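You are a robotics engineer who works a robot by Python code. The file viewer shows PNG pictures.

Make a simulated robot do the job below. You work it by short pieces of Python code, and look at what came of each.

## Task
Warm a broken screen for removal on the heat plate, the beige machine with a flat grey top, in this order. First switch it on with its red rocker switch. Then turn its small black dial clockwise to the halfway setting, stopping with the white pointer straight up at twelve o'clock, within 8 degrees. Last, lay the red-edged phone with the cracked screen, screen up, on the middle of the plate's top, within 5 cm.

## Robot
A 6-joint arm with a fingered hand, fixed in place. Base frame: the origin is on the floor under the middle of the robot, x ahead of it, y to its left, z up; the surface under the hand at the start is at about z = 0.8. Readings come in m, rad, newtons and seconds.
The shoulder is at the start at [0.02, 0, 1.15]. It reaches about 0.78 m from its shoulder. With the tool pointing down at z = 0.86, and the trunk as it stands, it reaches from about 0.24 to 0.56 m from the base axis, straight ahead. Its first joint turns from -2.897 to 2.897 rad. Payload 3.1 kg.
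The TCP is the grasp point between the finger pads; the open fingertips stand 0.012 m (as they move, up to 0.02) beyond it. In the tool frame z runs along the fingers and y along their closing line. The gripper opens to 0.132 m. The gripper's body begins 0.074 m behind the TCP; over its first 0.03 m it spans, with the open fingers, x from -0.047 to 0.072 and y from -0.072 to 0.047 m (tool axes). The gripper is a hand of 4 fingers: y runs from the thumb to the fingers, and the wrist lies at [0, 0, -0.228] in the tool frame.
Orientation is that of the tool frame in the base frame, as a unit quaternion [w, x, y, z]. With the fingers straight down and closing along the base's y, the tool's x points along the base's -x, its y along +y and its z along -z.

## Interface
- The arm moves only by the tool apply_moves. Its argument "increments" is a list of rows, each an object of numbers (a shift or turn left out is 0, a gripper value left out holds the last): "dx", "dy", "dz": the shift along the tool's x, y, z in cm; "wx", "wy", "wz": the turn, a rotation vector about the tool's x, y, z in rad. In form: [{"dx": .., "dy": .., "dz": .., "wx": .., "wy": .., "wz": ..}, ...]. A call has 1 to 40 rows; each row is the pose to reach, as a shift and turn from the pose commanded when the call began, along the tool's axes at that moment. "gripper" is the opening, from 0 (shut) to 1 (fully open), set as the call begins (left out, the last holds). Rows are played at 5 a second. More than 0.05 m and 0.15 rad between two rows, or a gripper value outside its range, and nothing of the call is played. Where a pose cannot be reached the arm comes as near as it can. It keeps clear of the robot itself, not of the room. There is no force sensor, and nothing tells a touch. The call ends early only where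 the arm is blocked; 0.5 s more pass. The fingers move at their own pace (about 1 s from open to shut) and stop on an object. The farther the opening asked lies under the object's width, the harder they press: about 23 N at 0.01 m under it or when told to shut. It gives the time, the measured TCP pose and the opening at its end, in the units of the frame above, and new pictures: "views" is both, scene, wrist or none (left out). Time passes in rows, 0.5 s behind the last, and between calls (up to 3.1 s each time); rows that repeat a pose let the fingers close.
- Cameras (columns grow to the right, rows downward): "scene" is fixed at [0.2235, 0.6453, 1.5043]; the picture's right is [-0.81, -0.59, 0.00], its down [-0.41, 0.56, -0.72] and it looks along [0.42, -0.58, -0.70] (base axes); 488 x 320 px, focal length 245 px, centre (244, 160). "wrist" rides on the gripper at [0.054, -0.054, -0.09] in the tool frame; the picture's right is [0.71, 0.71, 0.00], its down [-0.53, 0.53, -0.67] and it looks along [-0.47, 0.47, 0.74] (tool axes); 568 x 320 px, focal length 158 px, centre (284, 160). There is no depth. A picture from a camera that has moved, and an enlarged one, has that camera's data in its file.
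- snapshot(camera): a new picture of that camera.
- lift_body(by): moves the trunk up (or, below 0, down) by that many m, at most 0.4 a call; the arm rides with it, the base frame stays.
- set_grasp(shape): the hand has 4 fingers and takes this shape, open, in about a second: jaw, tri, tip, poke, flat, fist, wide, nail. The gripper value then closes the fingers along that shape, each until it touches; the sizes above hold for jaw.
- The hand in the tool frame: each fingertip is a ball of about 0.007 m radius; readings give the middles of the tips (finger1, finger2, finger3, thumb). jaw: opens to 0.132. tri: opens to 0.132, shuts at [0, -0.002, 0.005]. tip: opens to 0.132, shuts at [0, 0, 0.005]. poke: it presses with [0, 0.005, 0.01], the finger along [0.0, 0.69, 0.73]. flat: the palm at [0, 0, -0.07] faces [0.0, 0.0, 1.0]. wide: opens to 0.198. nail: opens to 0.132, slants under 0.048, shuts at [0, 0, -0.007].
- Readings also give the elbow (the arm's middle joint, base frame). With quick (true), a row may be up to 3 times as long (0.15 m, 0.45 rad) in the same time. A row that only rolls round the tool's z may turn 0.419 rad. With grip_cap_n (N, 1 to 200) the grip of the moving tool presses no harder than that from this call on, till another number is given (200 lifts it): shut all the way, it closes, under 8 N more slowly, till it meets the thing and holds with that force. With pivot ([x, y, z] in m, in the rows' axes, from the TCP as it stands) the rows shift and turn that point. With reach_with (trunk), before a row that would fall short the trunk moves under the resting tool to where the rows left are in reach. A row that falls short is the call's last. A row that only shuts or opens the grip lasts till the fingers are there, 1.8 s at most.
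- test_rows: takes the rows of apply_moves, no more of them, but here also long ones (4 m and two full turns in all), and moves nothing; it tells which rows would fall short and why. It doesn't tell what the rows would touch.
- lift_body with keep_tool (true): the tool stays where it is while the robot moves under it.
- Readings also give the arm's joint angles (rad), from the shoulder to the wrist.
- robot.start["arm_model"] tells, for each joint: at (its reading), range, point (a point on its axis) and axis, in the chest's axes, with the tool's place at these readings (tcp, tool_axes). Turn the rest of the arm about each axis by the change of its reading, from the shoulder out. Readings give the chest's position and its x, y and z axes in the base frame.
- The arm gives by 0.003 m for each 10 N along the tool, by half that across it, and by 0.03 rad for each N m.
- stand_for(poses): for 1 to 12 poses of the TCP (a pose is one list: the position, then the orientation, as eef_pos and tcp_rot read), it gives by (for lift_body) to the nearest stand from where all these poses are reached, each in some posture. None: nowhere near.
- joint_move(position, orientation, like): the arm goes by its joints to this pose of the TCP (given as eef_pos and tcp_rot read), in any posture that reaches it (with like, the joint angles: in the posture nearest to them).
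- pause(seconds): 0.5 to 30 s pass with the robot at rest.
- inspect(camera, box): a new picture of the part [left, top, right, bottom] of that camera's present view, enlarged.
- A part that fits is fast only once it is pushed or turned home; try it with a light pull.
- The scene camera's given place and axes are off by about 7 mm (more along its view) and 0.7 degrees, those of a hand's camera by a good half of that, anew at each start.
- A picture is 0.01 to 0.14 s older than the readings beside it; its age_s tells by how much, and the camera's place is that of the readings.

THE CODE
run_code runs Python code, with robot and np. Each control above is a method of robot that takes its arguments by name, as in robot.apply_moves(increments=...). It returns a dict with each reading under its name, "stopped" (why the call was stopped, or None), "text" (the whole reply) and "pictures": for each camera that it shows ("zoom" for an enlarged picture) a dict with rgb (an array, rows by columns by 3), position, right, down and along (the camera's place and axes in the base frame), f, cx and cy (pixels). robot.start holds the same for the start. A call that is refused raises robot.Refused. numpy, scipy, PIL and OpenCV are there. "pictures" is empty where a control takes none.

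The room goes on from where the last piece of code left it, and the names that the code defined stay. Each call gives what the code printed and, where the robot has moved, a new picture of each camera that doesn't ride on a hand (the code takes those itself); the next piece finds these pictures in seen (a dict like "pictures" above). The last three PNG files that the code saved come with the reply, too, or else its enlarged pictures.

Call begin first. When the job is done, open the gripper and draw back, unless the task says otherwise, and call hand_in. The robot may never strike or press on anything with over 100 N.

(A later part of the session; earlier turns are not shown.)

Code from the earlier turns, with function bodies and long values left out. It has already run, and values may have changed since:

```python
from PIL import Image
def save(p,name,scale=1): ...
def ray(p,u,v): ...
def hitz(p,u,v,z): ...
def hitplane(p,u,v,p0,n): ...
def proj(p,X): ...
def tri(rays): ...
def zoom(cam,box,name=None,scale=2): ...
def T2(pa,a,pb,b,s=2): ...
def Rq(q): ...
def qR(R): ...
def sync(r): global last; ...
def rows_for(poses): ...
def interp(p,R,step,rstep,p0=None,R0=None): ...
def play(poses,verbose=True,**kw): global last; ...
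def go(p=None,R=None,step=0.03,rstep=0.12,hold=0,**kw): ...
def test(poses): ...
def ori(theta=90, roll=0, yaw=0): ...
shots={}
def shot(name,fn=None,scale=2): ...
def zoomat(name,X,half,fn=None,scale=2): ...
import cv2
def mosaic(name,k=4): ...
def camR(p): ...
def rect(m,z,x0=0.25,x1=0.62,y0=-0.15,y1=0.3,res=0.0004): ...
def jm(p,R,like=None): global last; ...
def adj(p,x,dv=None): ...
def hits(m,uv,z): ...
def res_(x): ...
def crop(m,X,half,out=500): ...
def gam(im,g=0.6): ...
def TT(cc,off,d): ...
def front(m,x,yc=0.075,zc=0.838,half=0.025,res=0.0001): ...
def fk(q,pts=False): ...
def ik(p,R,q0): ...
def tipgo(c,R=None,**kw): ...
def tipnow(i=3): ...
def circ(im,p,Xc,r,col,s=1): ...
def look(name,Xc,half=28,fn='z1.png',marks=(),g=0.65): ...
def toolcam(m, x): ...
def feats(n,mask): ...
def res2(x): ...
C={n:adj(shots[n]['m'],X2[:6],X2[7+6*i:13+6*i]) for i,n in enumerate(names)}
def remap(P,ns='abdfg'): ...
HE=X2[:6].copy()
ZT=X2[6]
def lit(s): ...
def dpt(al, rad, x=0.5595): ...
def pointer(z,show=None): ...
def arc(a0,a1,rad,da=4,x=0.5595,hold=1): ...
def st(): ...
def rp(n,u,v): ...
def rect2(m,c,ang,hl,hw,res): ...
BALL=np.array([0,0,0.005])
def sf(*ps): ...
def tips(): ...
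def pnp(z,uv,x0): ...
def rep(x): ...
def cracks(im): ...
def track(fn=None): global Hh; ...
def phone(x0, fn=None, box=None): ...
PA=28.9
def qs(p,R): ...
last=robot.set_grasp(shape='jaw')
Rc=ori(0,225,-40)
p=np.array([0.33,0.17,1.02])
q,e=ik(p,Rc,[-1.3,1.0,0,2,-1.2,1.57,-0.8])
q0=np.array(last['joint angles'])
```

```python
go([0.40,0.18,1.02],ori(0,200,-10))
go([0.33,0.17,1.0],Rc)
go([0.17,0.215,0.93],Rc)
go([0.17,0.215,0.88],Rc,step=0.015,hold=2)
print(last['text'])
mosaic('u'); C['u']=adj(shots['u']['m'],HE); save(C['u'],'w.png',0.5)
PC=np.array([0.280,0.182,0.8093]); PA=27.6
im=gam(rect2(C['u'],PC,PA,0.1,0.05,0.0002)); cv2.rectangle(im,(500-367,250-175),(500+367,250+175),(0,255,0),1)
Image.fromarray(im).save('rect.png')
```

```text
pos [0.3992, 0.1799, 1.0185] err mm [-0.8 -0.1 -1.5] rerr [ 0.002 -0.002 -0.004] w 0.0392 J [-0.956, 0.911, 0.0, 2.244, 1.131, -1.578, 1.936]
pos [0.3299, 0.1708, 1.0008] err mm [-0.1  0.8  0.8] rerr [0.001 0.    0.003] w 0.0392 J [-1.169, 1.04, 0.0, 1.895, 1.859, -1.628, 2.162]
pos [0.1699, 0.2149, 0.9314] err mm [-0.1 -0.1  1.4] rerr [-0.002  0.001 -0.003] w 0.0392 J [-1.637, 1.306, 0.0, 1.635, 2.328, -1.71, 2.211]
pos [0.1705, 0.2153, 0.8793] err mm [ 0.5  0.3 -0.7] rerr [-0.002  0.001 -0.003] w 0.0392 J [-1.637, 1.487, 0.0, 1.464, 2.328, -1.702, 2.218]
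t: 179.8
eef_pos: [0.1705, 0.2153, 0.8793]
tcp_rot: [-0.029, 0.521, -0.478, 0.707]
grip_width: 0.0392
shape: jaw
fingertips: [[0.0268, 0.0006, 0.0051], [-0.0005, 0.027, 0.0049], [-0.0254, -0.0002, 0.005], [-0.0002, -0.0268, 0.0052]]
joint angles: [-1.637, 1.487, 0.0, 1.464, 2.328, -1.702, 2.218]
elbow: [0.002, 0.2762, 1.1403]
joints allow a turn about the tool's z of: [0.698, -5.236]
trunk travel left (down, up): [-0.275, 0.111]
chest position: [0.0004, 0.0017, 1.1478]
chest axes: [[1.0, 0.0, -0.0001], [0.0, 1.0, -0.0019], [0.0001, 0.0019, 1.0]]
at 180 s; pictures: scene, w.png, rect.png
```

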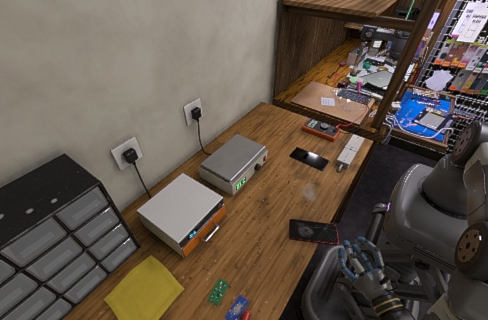

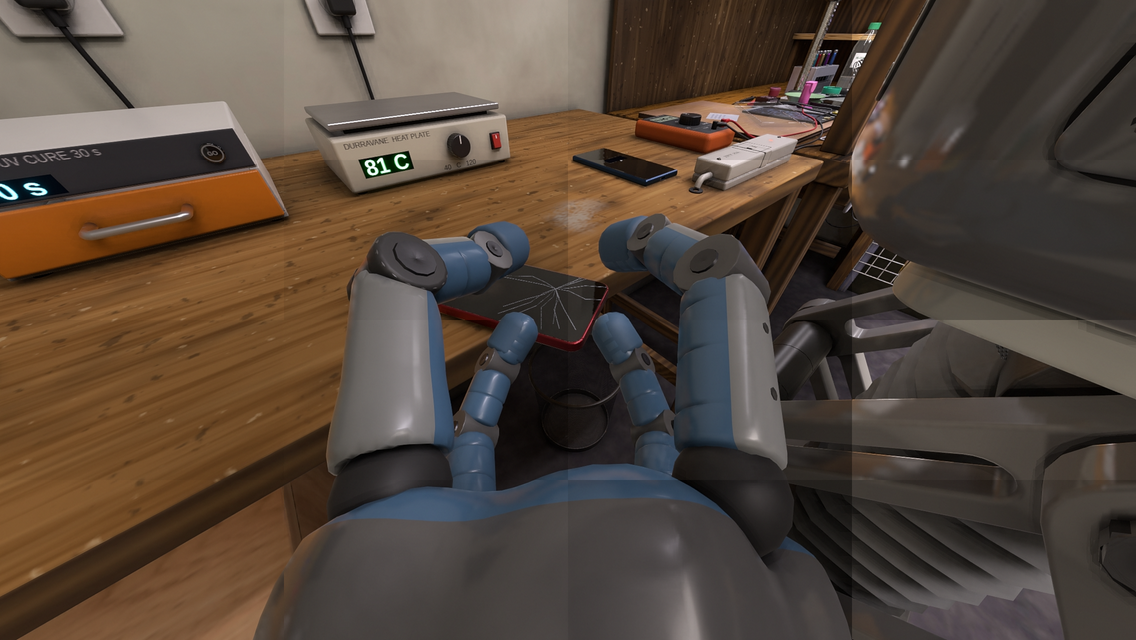

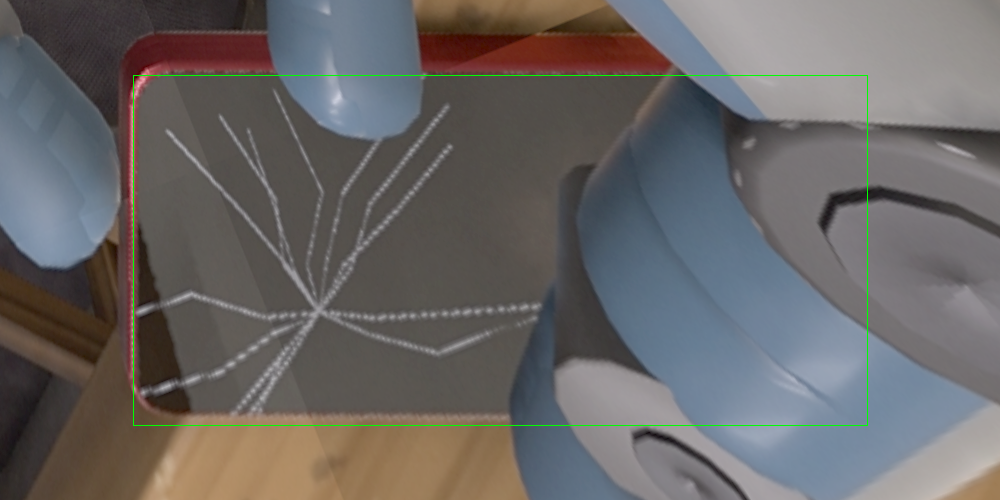

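```python
PC=np.array([0.280,0.183,0.8093]); U=np.array([np.cos(np.radians(PA)),np.sin(np.radians(PA)),0]); V=np.array([-U[1],U[0],0])
Kc=PC-0.0555*U+0.0145*V; Kc[2]=0.8055; Kp=Kc-Rc@BALL; Zc=Rc[:,2]; print(Kc,Kp)
go(Kp-0.065*Zc+[0,0,0.04],step=0.012,gripper=0.32)
go(Kp-0.065*Zc,step=0.008,hold=1)
go(Kp-0.036*Zc,step=0.006,hold=2); print(tips())
shot('v','w.png'); z=adj(zoomat('v',Kc,60),HE)
im=cv2.resize(gam(z['rgb']),None,fx=2,fy=2,interpolation=cv2.INTER_CUBIC)
for a,b in [(-.0735,.035),(-.0735,-.035),(-.04,.035),(-.0555,.0145)]:
    circ(im,z,PC+a*U+b*V,0.0007,(0,255,0),2)
circ(im,z,PC-.04*U+.035*V-[0,0,.0076],0.0007,(0,255,255),2)
Image.fromarray(im).save('z2.png')
zoom('scene',[290,205,380,275],'z1.png');
```

```text
[0.2241 0.1701 0.8055] [0.2203 0.1734 0.8055]
pos [0.1706, 0.2137, 0.8458] err mm [ 0.1 -1.4  0.3] rerr [-0.002  0.001 -0.003] w 0.0409 J [-1.637, 1.616, 0.0, 1.319, 2.328, -1.714, 2.208]
pos [0.171, 0.2151, 0.8058] err mm [ 0.5 -0.   0.3] rerr [-0.001 -0.    -0.002] w 0.0409 J [-1.635, 1.782, 0.0, 1.108, 2.32, -1.744, 2.175]
pos [0.1919, 0.1963, 0.8052] err mm [-0.8 -0.2 -0.3] rerr [-0.001 -0.    -0.002] w 0.0409 J [-1.574, 1.752, 0.0, 1.225, 2.269, -1.677, 2.231]
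[[0.1828 0.1775 0.8257]
 [0.1826 0.1784 0.786 ]
 [0.209  0.2079 0.7853]
 [0.209  0.2074 0.8251]]
at 184 s; pictures: scene, w.png, z2.png, z1.png
```

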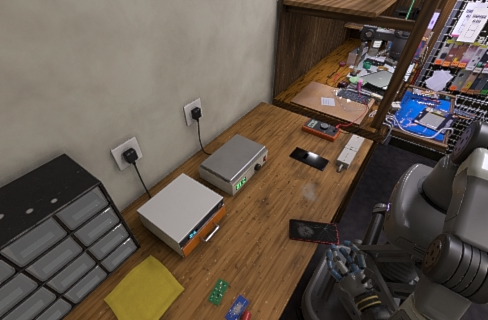

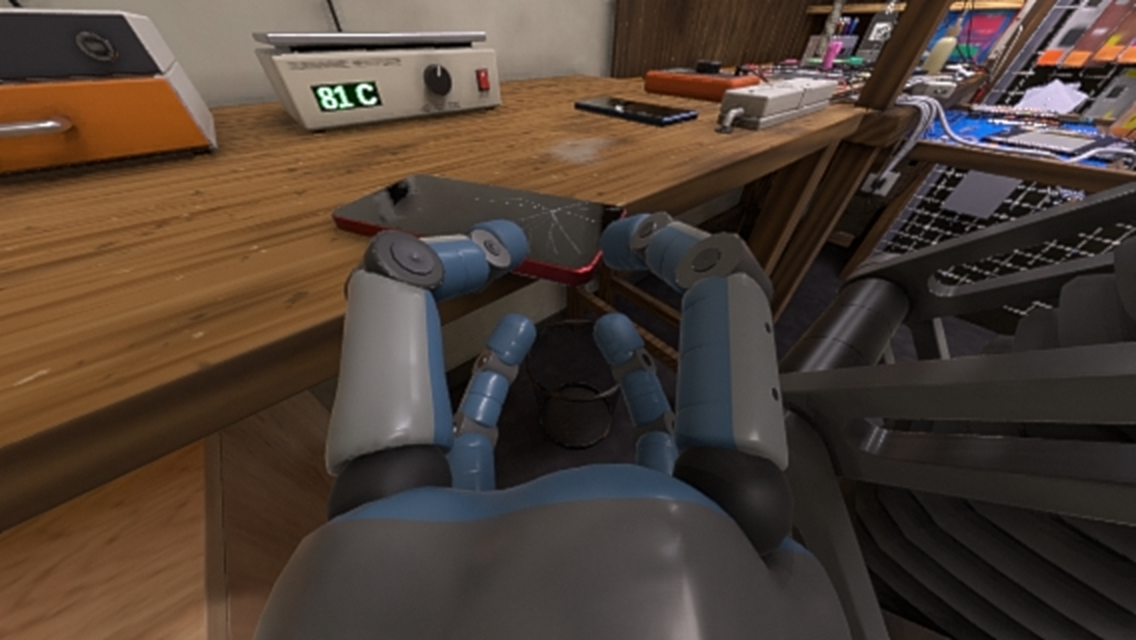

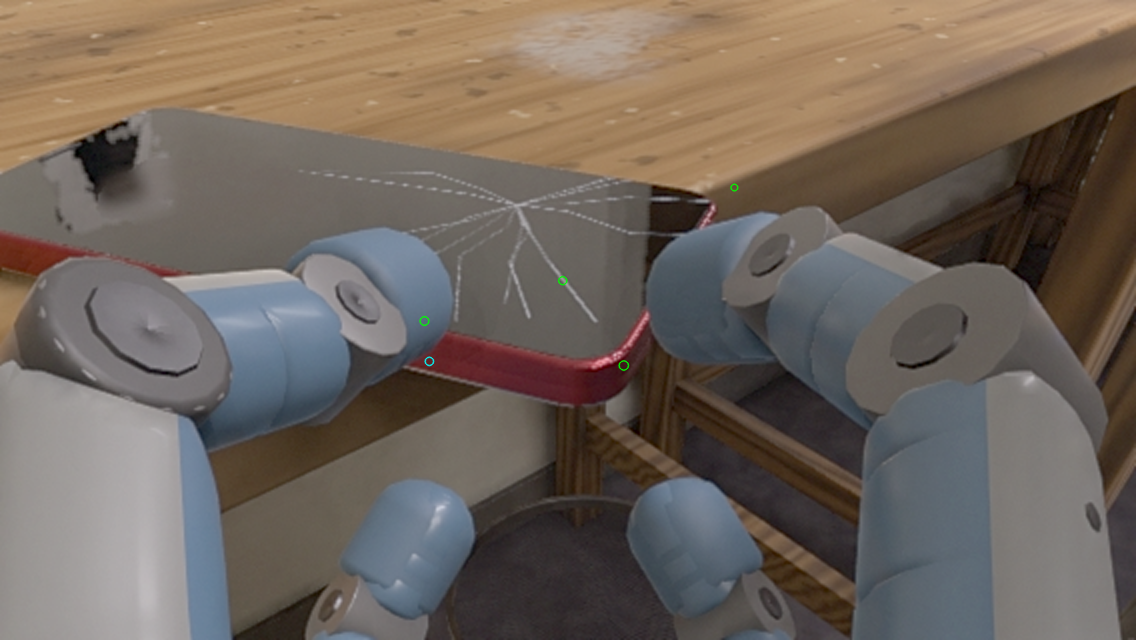

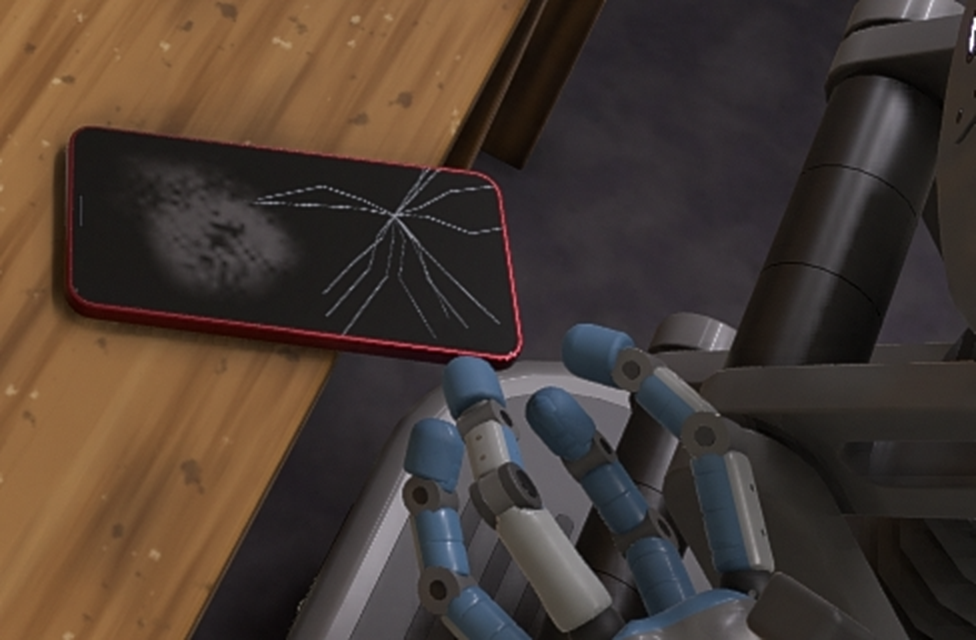

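```python
Lat=np.array([-Zc[1],Zc[0],0]); Kp=Kp+0.0015*Lat-[0,0,0.0005]
s0=zoom('scene',[290,205,380,275])
go(Kp-0.017*Zc,step=0.004,hold=1); s1=zoom('scene',[290,205,380,275],'z1.png')
print(np.abs(s1['rgb'][60:150,25:110].astype(int)-s0['rgb'][60:150,25:110]).mean())
go(Kp,step=0.004,hold=1); print(tips()); s2=zoom('scene',[290,205,380,275],'z2.png')
print(np.abs(s2['rgb'][60:150,25:110].astype(int)-s0['rgb'][60:150,25:110]).mean())
shot('v'); zoomat('v',Kc,70,'w.png');
```

```text
pos [0.2084, 0.1859, 0.8056] err mm [0.2 0.5 0.6] rerr [-0.002 -0.    -0.001] w 0.0409 J [-1.529, 1.74, 0.0, 1.279, 2.225, -1.646, 2.26]
0.9668409586056644
pos [0.2215, 0.1741, 0.8053] err mm [ 0.3 -0.4  0.3] rerr [-0.002 -0.    -0.001] w 0.0409 J [-1.487, 1.733, 0.0, 1.33, 2.185, -1.616, 2.292]
[[0.2125 0.1553 0.8258]
 [0.2122 0.1562 0.7861]
 [0.2386 0.1857 0.7853]
 [0.2386 0.1853 0.8252]]
0.9953376906318083
at 187 s; pictures: scene, z1.png, z2.png, w.png
```

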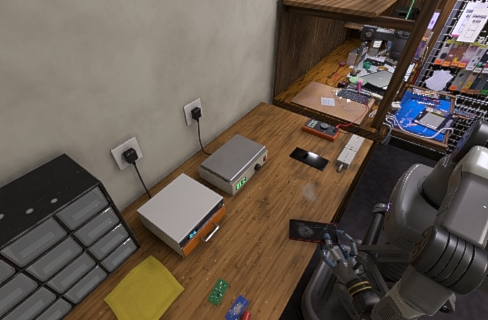

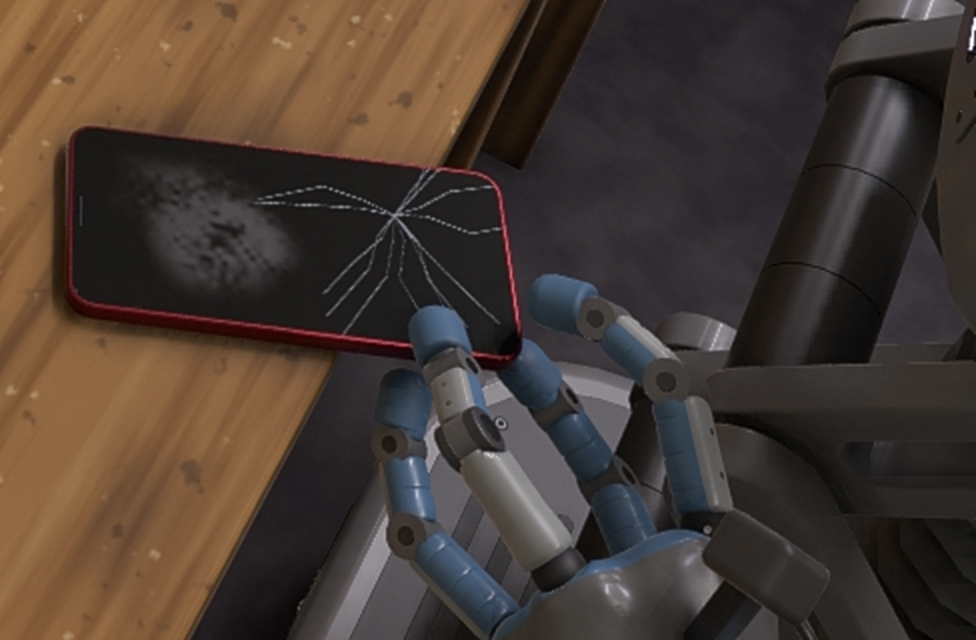

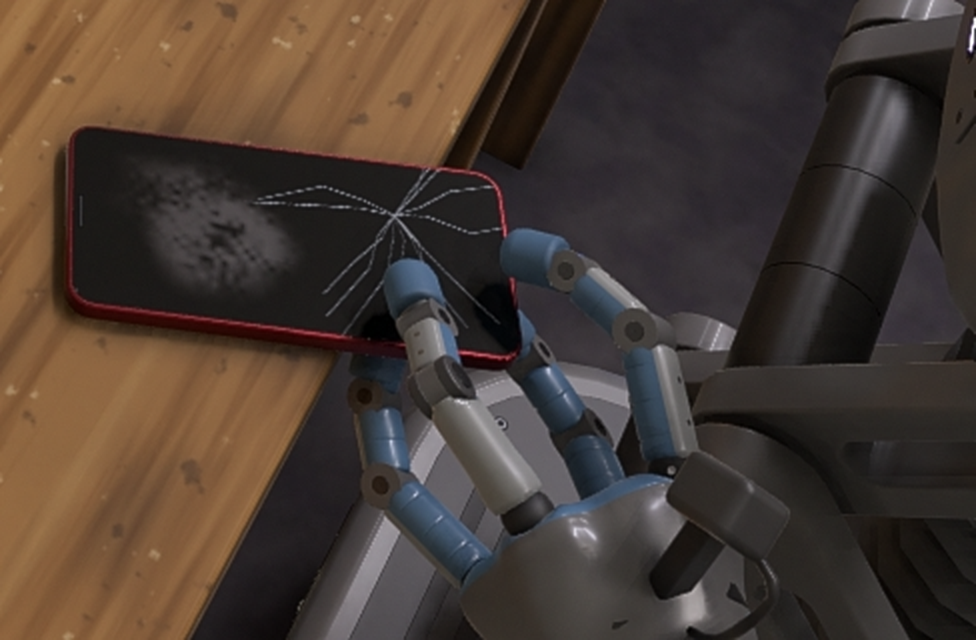

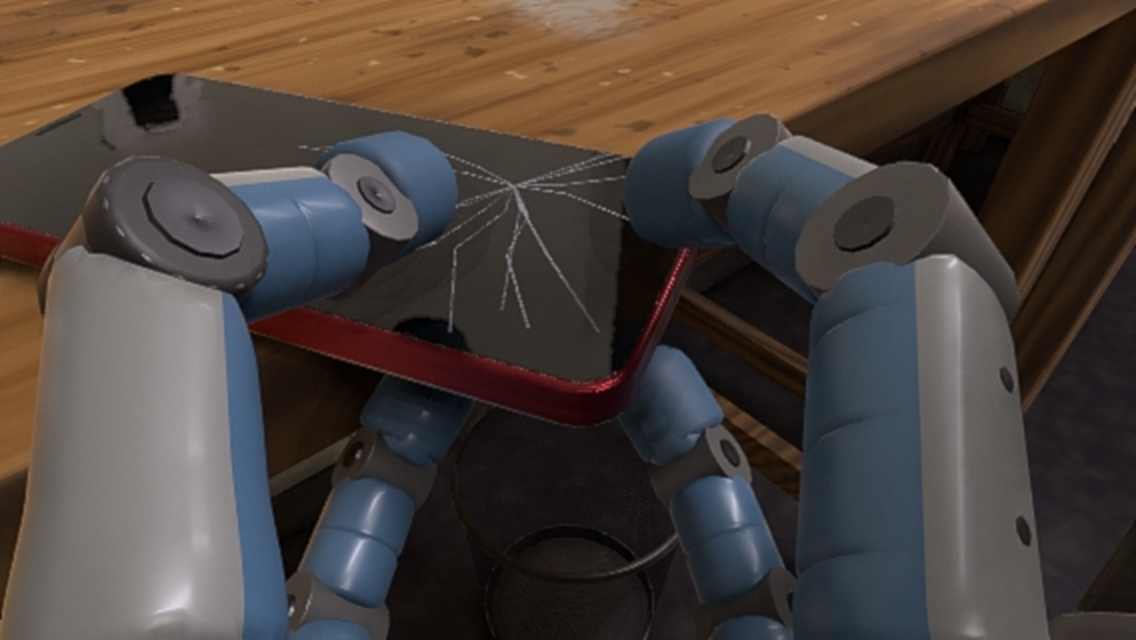

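```python
go(hold=3,gripper=0.225,grip_cap_n=18); print(tips())
Kp=Kp+[0.003,0,0]; go(Kp,step=0.002,hold=1)
zoom('scene',[300,212,360,255],'z1.png')
go(hold=7,gripper=0.0,grip_cap_n=18); print(tips(),last['fingertips'])
zoom('scene',[290,205,380,275],'z2.png')
shot('v'); zv=zoomat('v',Kc,70,'w.png');
```

```text
pos [0.2215, 0.1742, 0.8053] err mm [ 0.3 -0.3  0.3] rerr [-0.002 -0.    -0.001] w 0.0281 J [-1.487, 1.733, 0.0, 1.33, 2.185, -1.616, 2.292]
[[0.2159 0.1596 0.821 ]
 [0.2162 0.1598 0.7905]
 [0.2349 0.1821 0.7904]
 [0.2349 0.183  0.8198]]
pos [0.2249, 0.1739, 0.8047] err mm [ 0.7 -0.6 -0.3] rerr [-0.002 -0.    -0.001] w 0.0281 J [-1.477, 1.733, 0.0, 1.328, 2.175, -1.616, 2.29]
pos [0.2247, 0.174, 0.8047] err mm [ 0.5 -0.5 -0.3] rerr [-0.     0.001 -0.002] w 0.0104 J [-1.477, 1.731, 0.0, 1.33, 2.175, -1.614, 2.292]
[[0.2237 0.1645 0.8128]
 [0.2226 0.1643 0.7962]
 [0.2334 0.1769 0.7964]
 [0.2336 0.176  0.8119]] [[0.0113, -0.0001, 0.0053], [0.0002, 0.0122, 0.0046], [-0.0114, 0.0003, 0.0048], [0.0, -0.0102, 0.0055]]
at 192 s; pictures: scene, z1.png, z2.png, w.png
```

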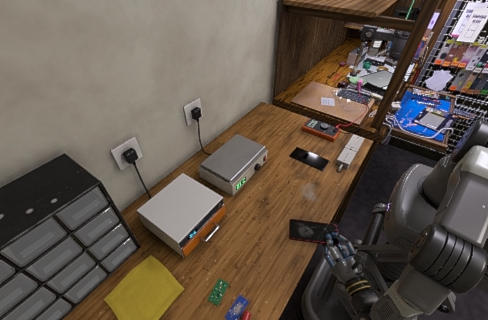

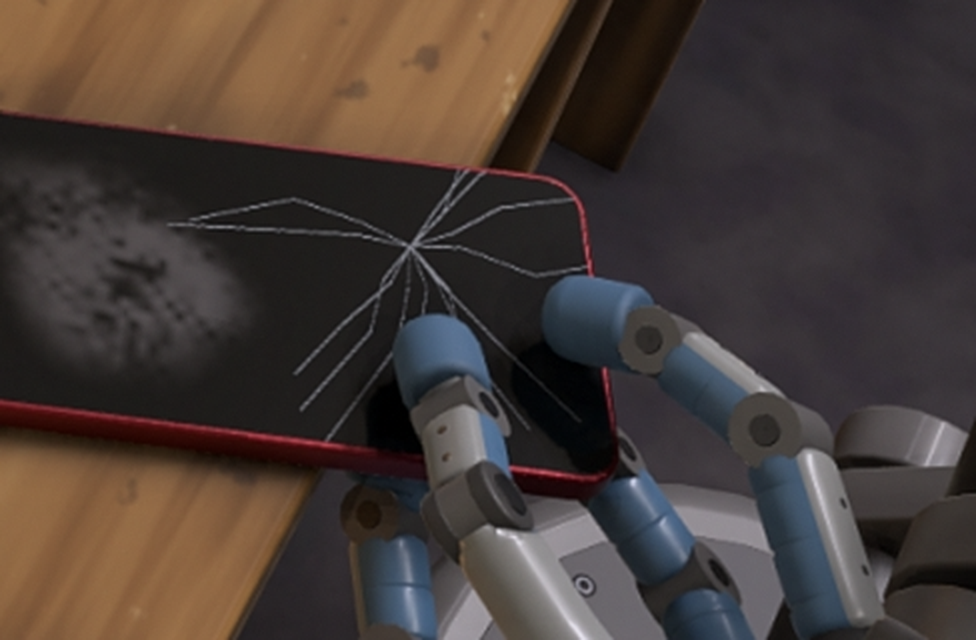

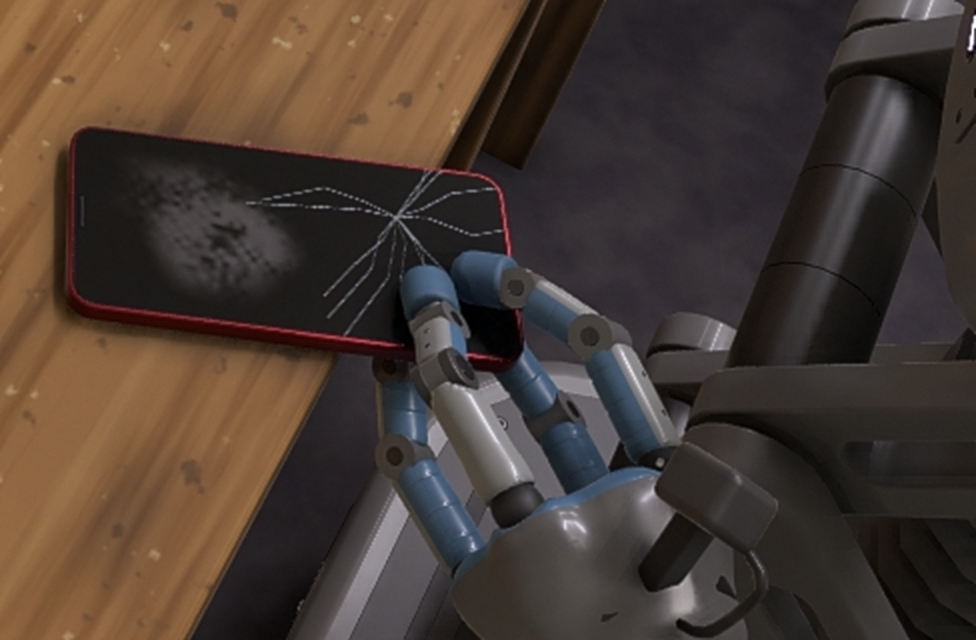

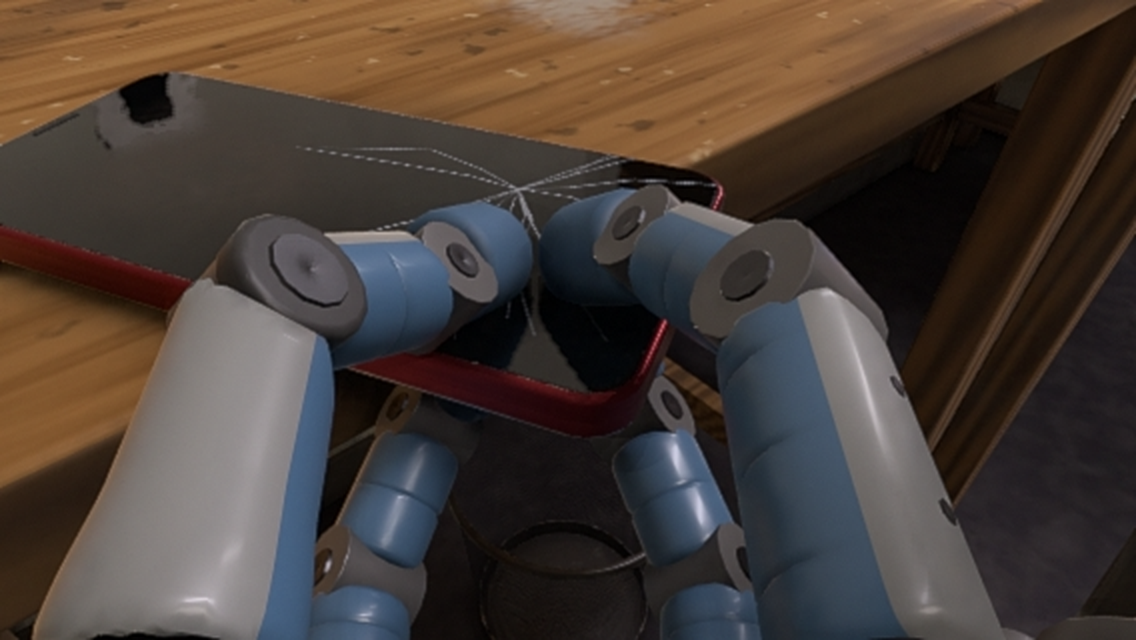

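```python
s_=zv['f']/158.4; boxv=[284-zv['cx']/s_,160-zv['cy']/s_]; boxv+=[boxv[0]+568/s_,boxv[1]+320/s_]; boxv=np.round(boxv)
zv=zoom('wrist',boxv)
go(Kp+[0,0,0.012],step=0.003,hold=2); print(last['fingertips'])
z1=zoom('wrist',boxv,'w.png')
last=robot.pause(seconds=3)
z2=zoom('wrist',boxv,'w2.png'); print(last['fingertips'])
zoom('scene',[280,205,370,275],'z1.png');
```

```text
pos [0.2233, 0.1742, 0.8173] err mm [-0.9 -0.3  0.3] rerr [-0.003  0.003 -0.001] w 0.0104 J [-1.478, 1.684, 0.0, 1.389, 2.176, -1.607, 2.299]
[[0.0113, -0.0001, 0.0053], [0.0002, 0.0122, 0.0046], [-0.0114, 0.0003, 0.0048], [0.0, -0.0102, 0.0055]]
[[0.0113, -0.0001, 0.0053], [0.0002, 0.0122, 0.0046], [-0.0114, 0.0003, 0.0048], [0.0, -0.0102, 0.0055]]
at 196 s; pictures: scene, w.png, w2.png, z1.png
```

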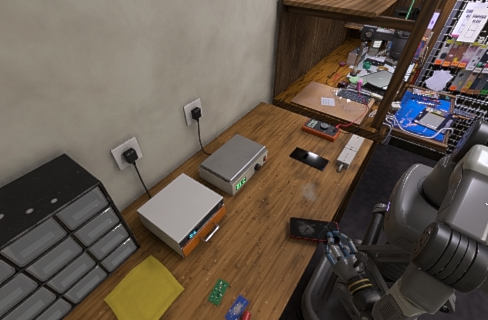

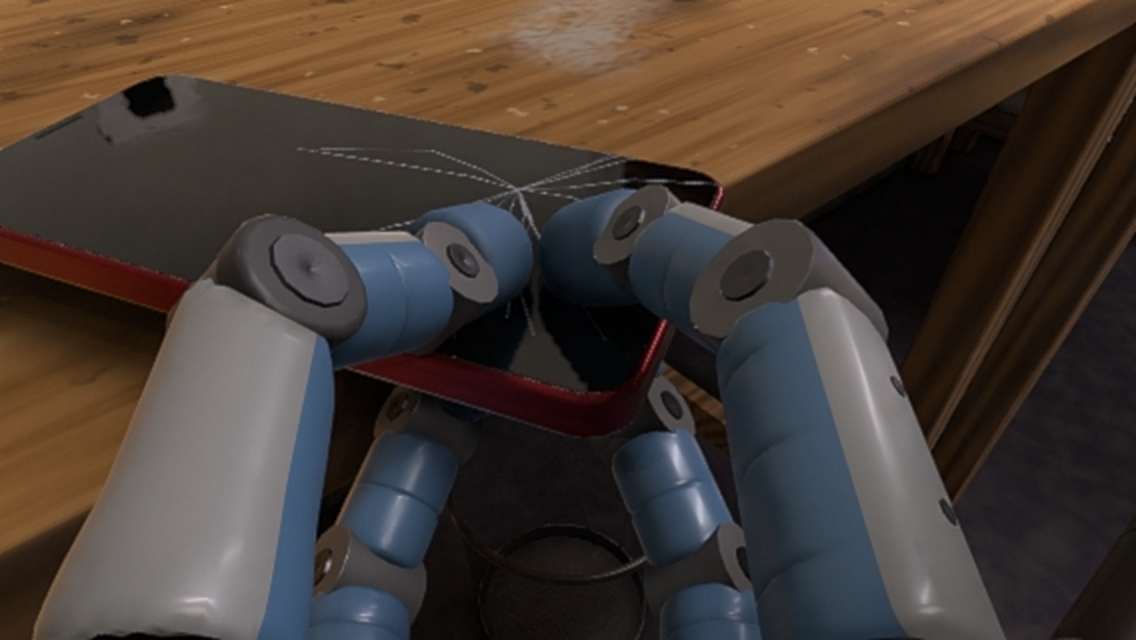

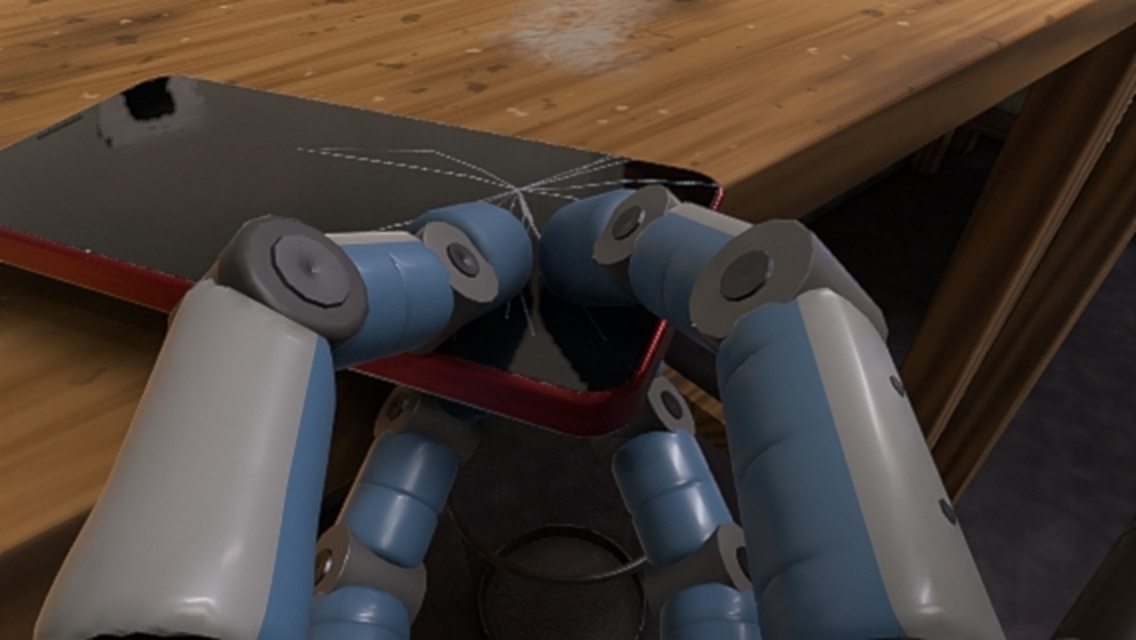

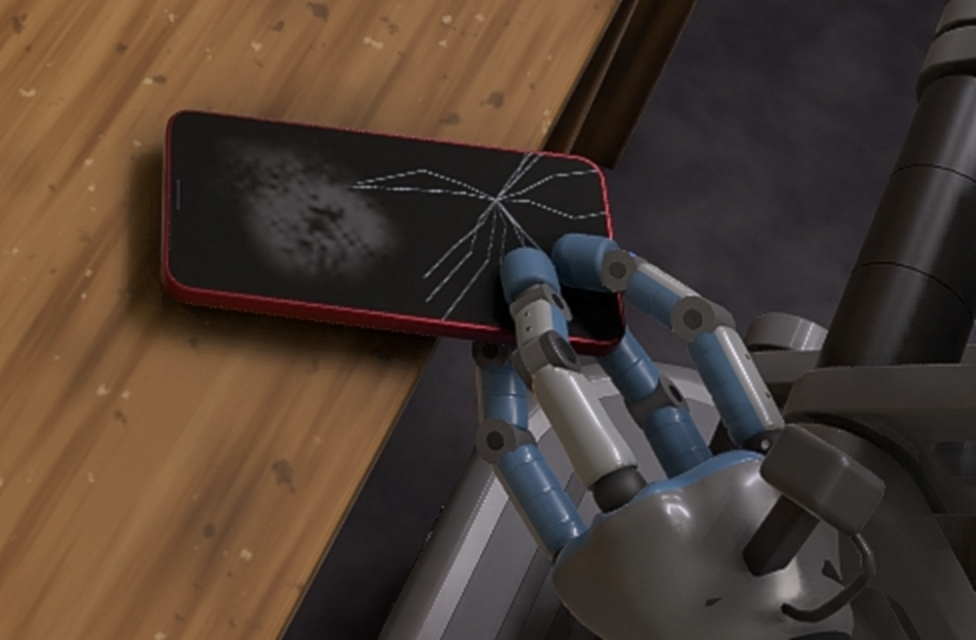

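```python
go(Kp+[0.003,0,0.04],step=0.008)
go(Kp+[0.010,0,0.085],step=0.01)
go([0.34,0.15,0.895],ori(0,225,-37),step=0.012)
zoom('wrist',boxv,'w2.png')
Rl=ori(0,225,-32)
go([0.48,0.115,0.905],Rl,step=0.012,hold=2); print(last['fingertips'])
mosaic('x'); C['x']=adj(shots['x']['m'],HE); save(C['x'],'w.png',0.5)
zoom('scene',[190,125,320,215],'z1.png');
```

```text
pos [0.2274, 0.1736, 0.8441] err mm [ 0.2 -0.9 -0.9] rerr [-0.002  0.004 -0.004] w 0.0102 J [-1.466, 1.578, 0.0, 1.517, 2.166, -1.595, 2.314]
pos [0.235, 0.1736, 0.8903] err mm [ 0.8 -0.9  0.3] rerr [-0.001  0.003 -0.002] w 0.0098 J [-1.445, 1.414, 0.0, 1.686, 2.145, -1.592, 2.318]
pos [0.3405, 0.1501, 0.8937] err mm [ 0.5  0.1 -1.3] rerr [-0.001  0.002 -0.002] w 0.0097 J [-1.121, 1.393, 0.0, 1.723, 1.766, -1.574, 2.33]
pos [0.4797, 0.1144, 0.9053] err mm [-0.3 -0.6  0.3] rerr [-0.001  0.002 -0.001] w 0.0098 J [-0.721, 1.384, 0.0, 1.59, 1.286, -1.522, 2.194]
[[0.0113, -0.0001, 0.0053], [0.0002, 0.0122, 0.0046], [-0.0114, 0.0003, 0.0048], [0.0, -0.0102, 0.0055]]
at 206 s; pictures: scene, w2.png, w.png, z1.png
```

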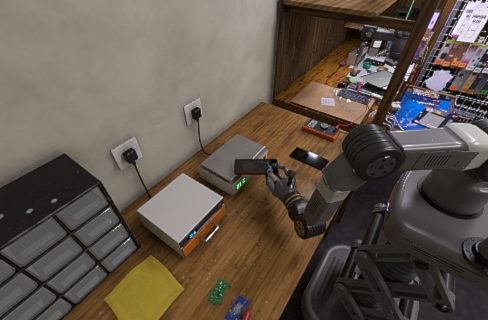

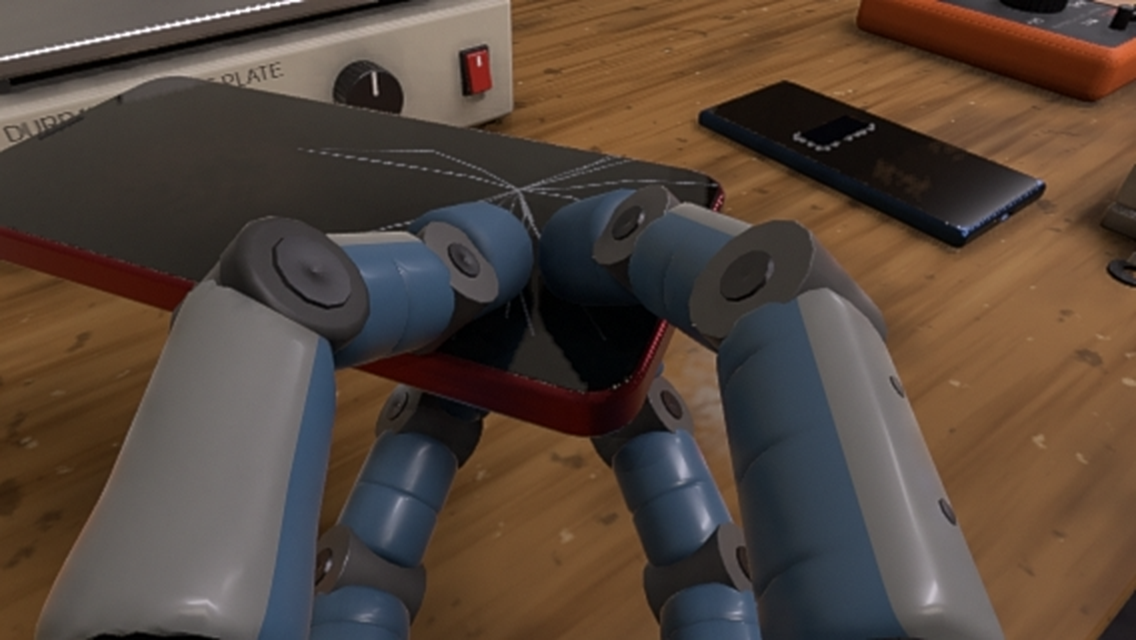

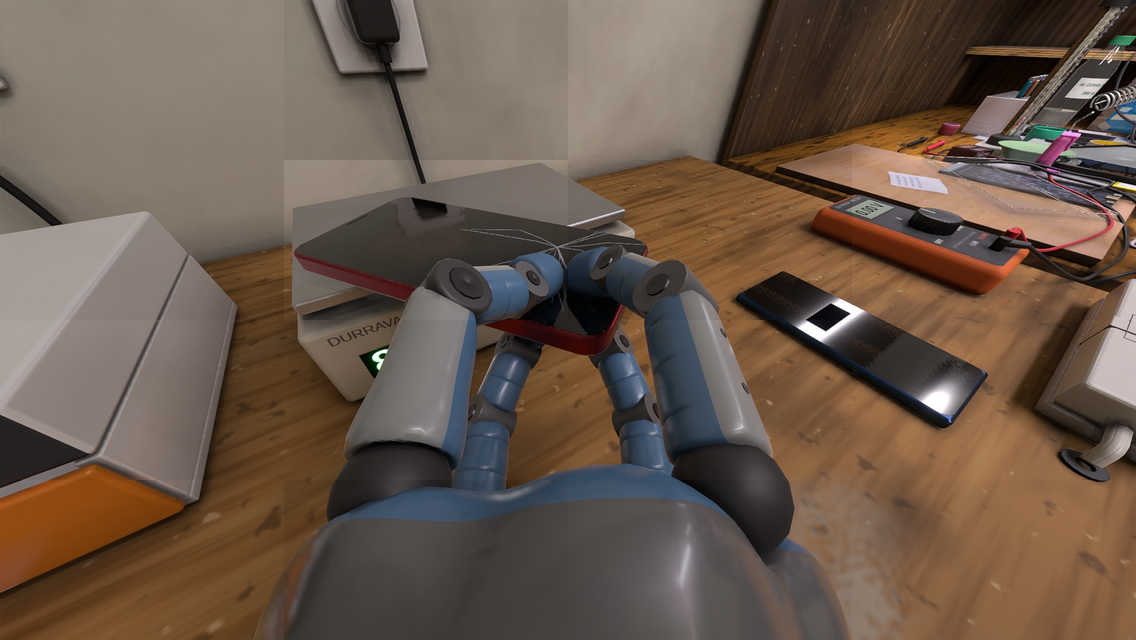

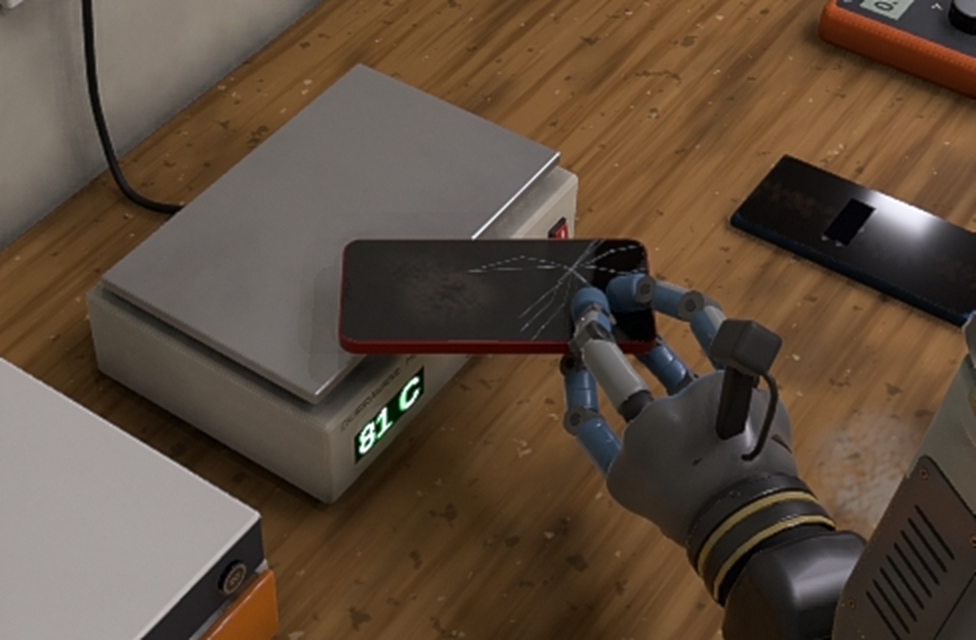

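```python
def TM(d): 
    P,e=tri([ray(C[n],2*u,2*v) for n,(u,v) in d.items()]); print(P,(np.array(e)*1000).round(1)); return P
cFR=TM({'j':(427,195),'k':(157,378),'d':(670,301),'x':(625,211),'u':(498,104)})
cBR=TM({'j':(449,297),'k':(190,454),'x':(541,163),'u':(456,92)})
cFL=TM({'j':(661,221),'x':(293,307),'u':(325,127),'m':(914,396)})
cBL=TM({'j':(624,311),'x':(293,208),'u':(305,106),'m':(996,442)})
PL=(cFR+cBR+cFL+cBL)/4; print('plate centre',PL)
go([0.549,0.115,0.897],Rl,step=0.008)
go([0.549,0.115,0.8865],Rl,step=0.003,hold=2); print(tips())
zoom('wrist',boxv,'w2.png'); zoom('scene',[195,130,295,200],'z1.png');
```

```text
[ 0.5843 -0.0054  0.8756] [1.5 1.  0.5 1.3 1.3]
[ 0.7213 -0.006   0.8775] [0.5 2.3 1.9 2.1]
[0.5832 0.2146 0.8751] [0.9 0.4 1.6 1.1]
[0.7161 0.2138 0.8788] [0.9 0.7 1.6 1.3]
plate centre [0.6512 0.1042 0.8767]
pos [0.5487, 0.1145, 0.8968] err mm [-0.3 -0.5 -0.2] rerr [-0.002  0.003 -0.002] w 0.0097 J [-0.611, 1.499, 0.0, 1.258, 1.199, -1.424, 1.998]
pos [0.5489, 0.1154, 0.8864] err mm [-0.1  0.4 -0.1] rerr [-0.002  0.003 -0.002] w 0.0098 J [-0.613, 1.538, 0.0, 1.216, 1.199, -1.422, 1.995]
[[0.5488 0.1063 0.8941]
 [0.5481 0.1055 0.8779]
 [0.5571 0.1195 0.8781]
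 [0.5574 0.1186 0.8936]]
at 210 s; pictures: scene, w2.png, z1.png
```

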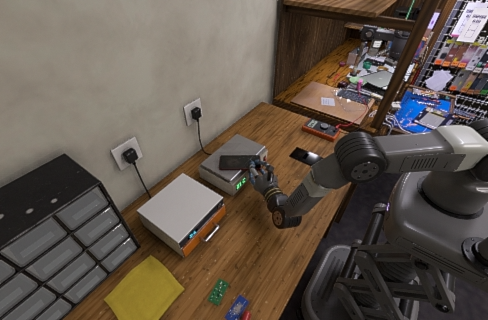

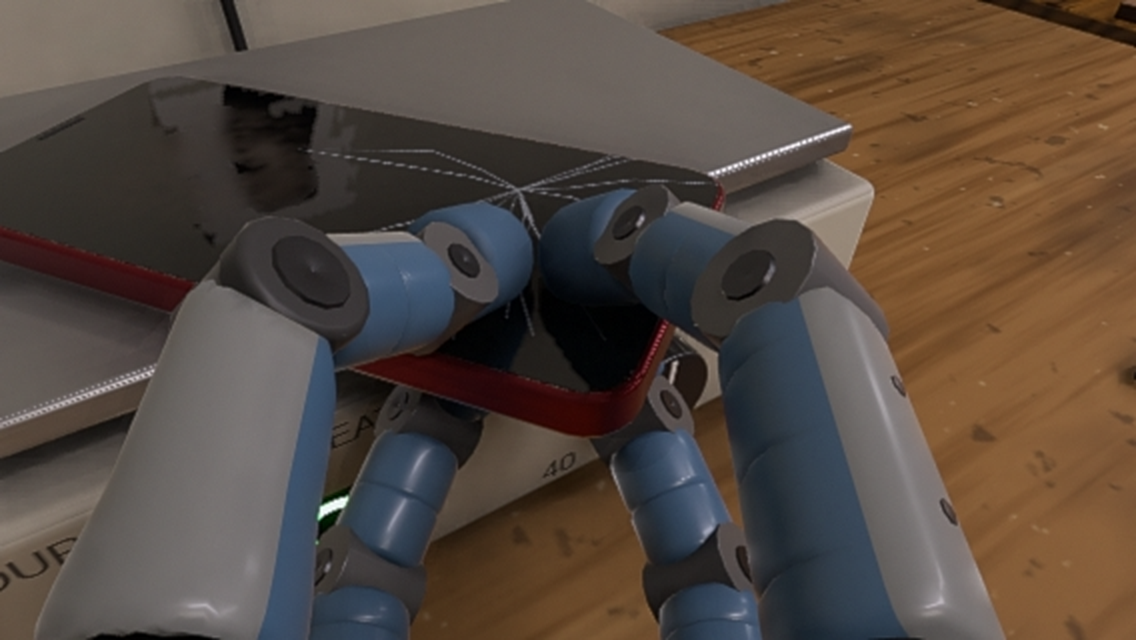

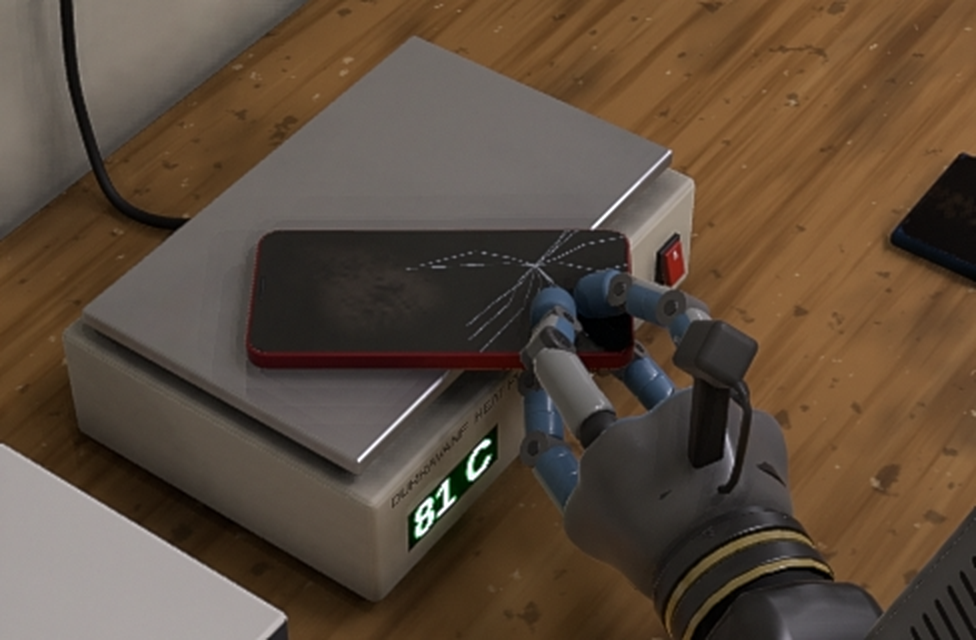

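```python
def edgeY(z):
    g=z['rgb'].astype(float); red=g[...,0]-g[...,1]
    col=red[100:160,8:24].mean(1); wgt=np.clip(col-col.max()*0.5,0,None); return round(float((wgt*np.arange(100,160)).sum()/wgt.sum()),2)
print(edgeY(zoom('wrist',boxv)),'on table was',edgeY(zv))
for zt in (0.8825,0.8805,0.879):
    go([0.5495,0.115,zt],Rl,step=0.002,hold=1); print(zt,edgeY(zoom('wrist',boxv)))
zoom('wrist',boxv,'w2.png'); zoom('scene',[205,145,275,195],'z1.png');
```

```text
123.09 on table was 132.18
pos [0.5494, 0.1149, 0.8831] err mm [-0.1 -0.1  0.6] rerr [-0.002 -0.    -0.002] w 0.0099 J [-0.611, 1.553, 0.0, 1.196, 1.199, -1.422, 1.995]
0.8825 120.74
pos [0.5494, 0.1145, 0.8823] err mm [-0.1 -0.5  1.8] rerr [-0.    -0.006 -0.001] w 0.0099 J [-0.611, 1.56, 0.0, 1.19, 1.197, -1.426, 1.995]
0.8805 118.94
pos [0.5488, 0.115, 0.8805] err mm [-0.7  0.   1.5] rerr [-0.001 -0.008 -0.002] w 0.0097 J [-0.611, 1.569, 0.0, 1.176, 1.199, -1.428, 1.993]
0.879 116.88
at 213 s; pictures: scene, w2.png, z1.png
```

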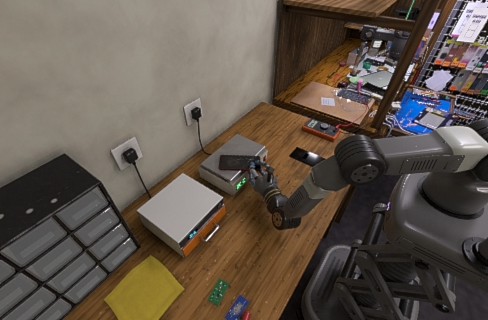

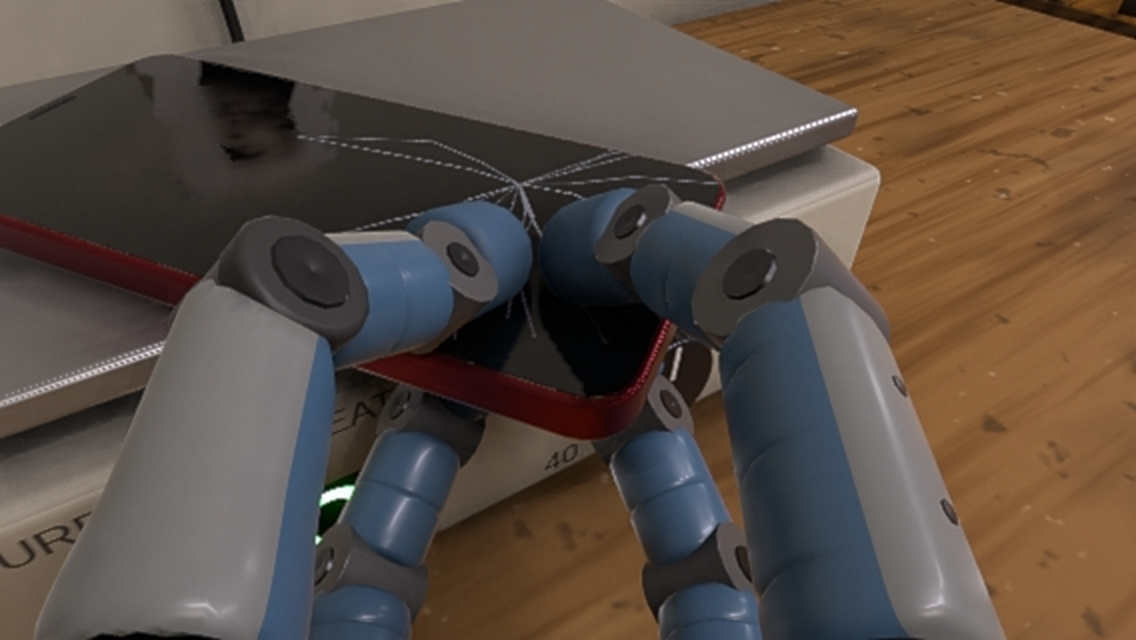

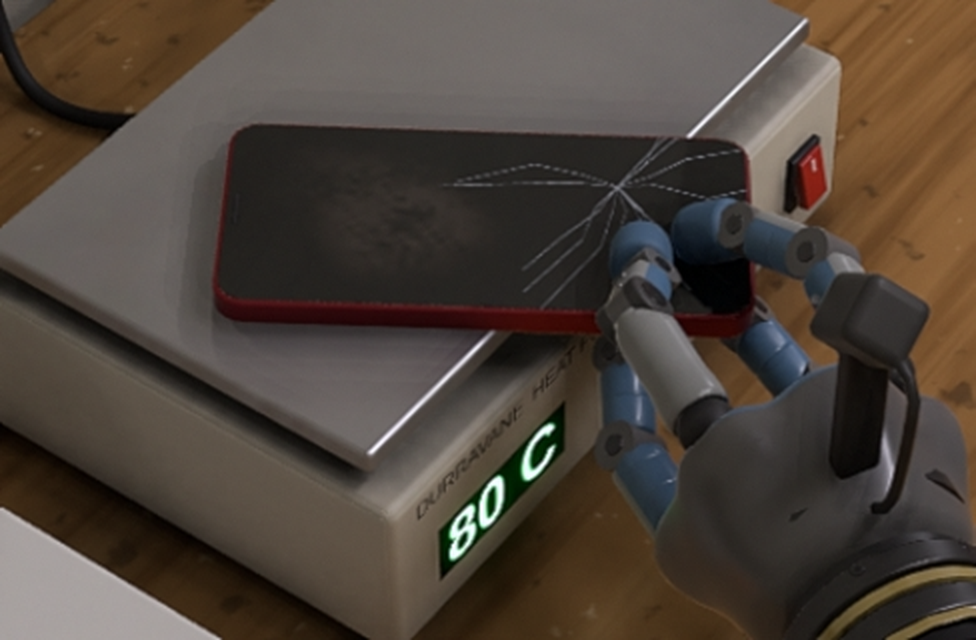

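```python
go([0.5495,0.115,0.8828],Rl,step=0.002,hold=1); print(edgeY(zoom('wrist',boxv)))
go(hold=4,gripper=0.19); print(tips(),edgeY(zoom('wrist',boxv,'w2.png')))
zoom('scene',[205,145,275,195],'z1.png');
```

```text
pos [0.5499, 0.1162, 0.8822] err mm [ 0.4  1.2 -0.6] rerr [ 0.001  0.001 -0.003] w 0.0098 J [-0.611, 1.557, 0.0, 1.192, 1.199, -1.422, 1.991]
118.76
pos [0.5499, 0.1163, 0.8822] err mm [ 0.4  1.3 -0.6] rerr [-0.002 -0.    -0.002] w 0.0254 J [-0.611, 1.557, 0.0, 1.192, 1.199, -1.422, 1.993]
[[0.547  0.1022 0.8953]
 [0.5468 0.1018 0.8689]
 [0.5612 0.1248 0.8685]
 [0.5616 0.1259 0.896 ]] 119.44
at 216 s; pictures: scene, w2.png, z1.png
```

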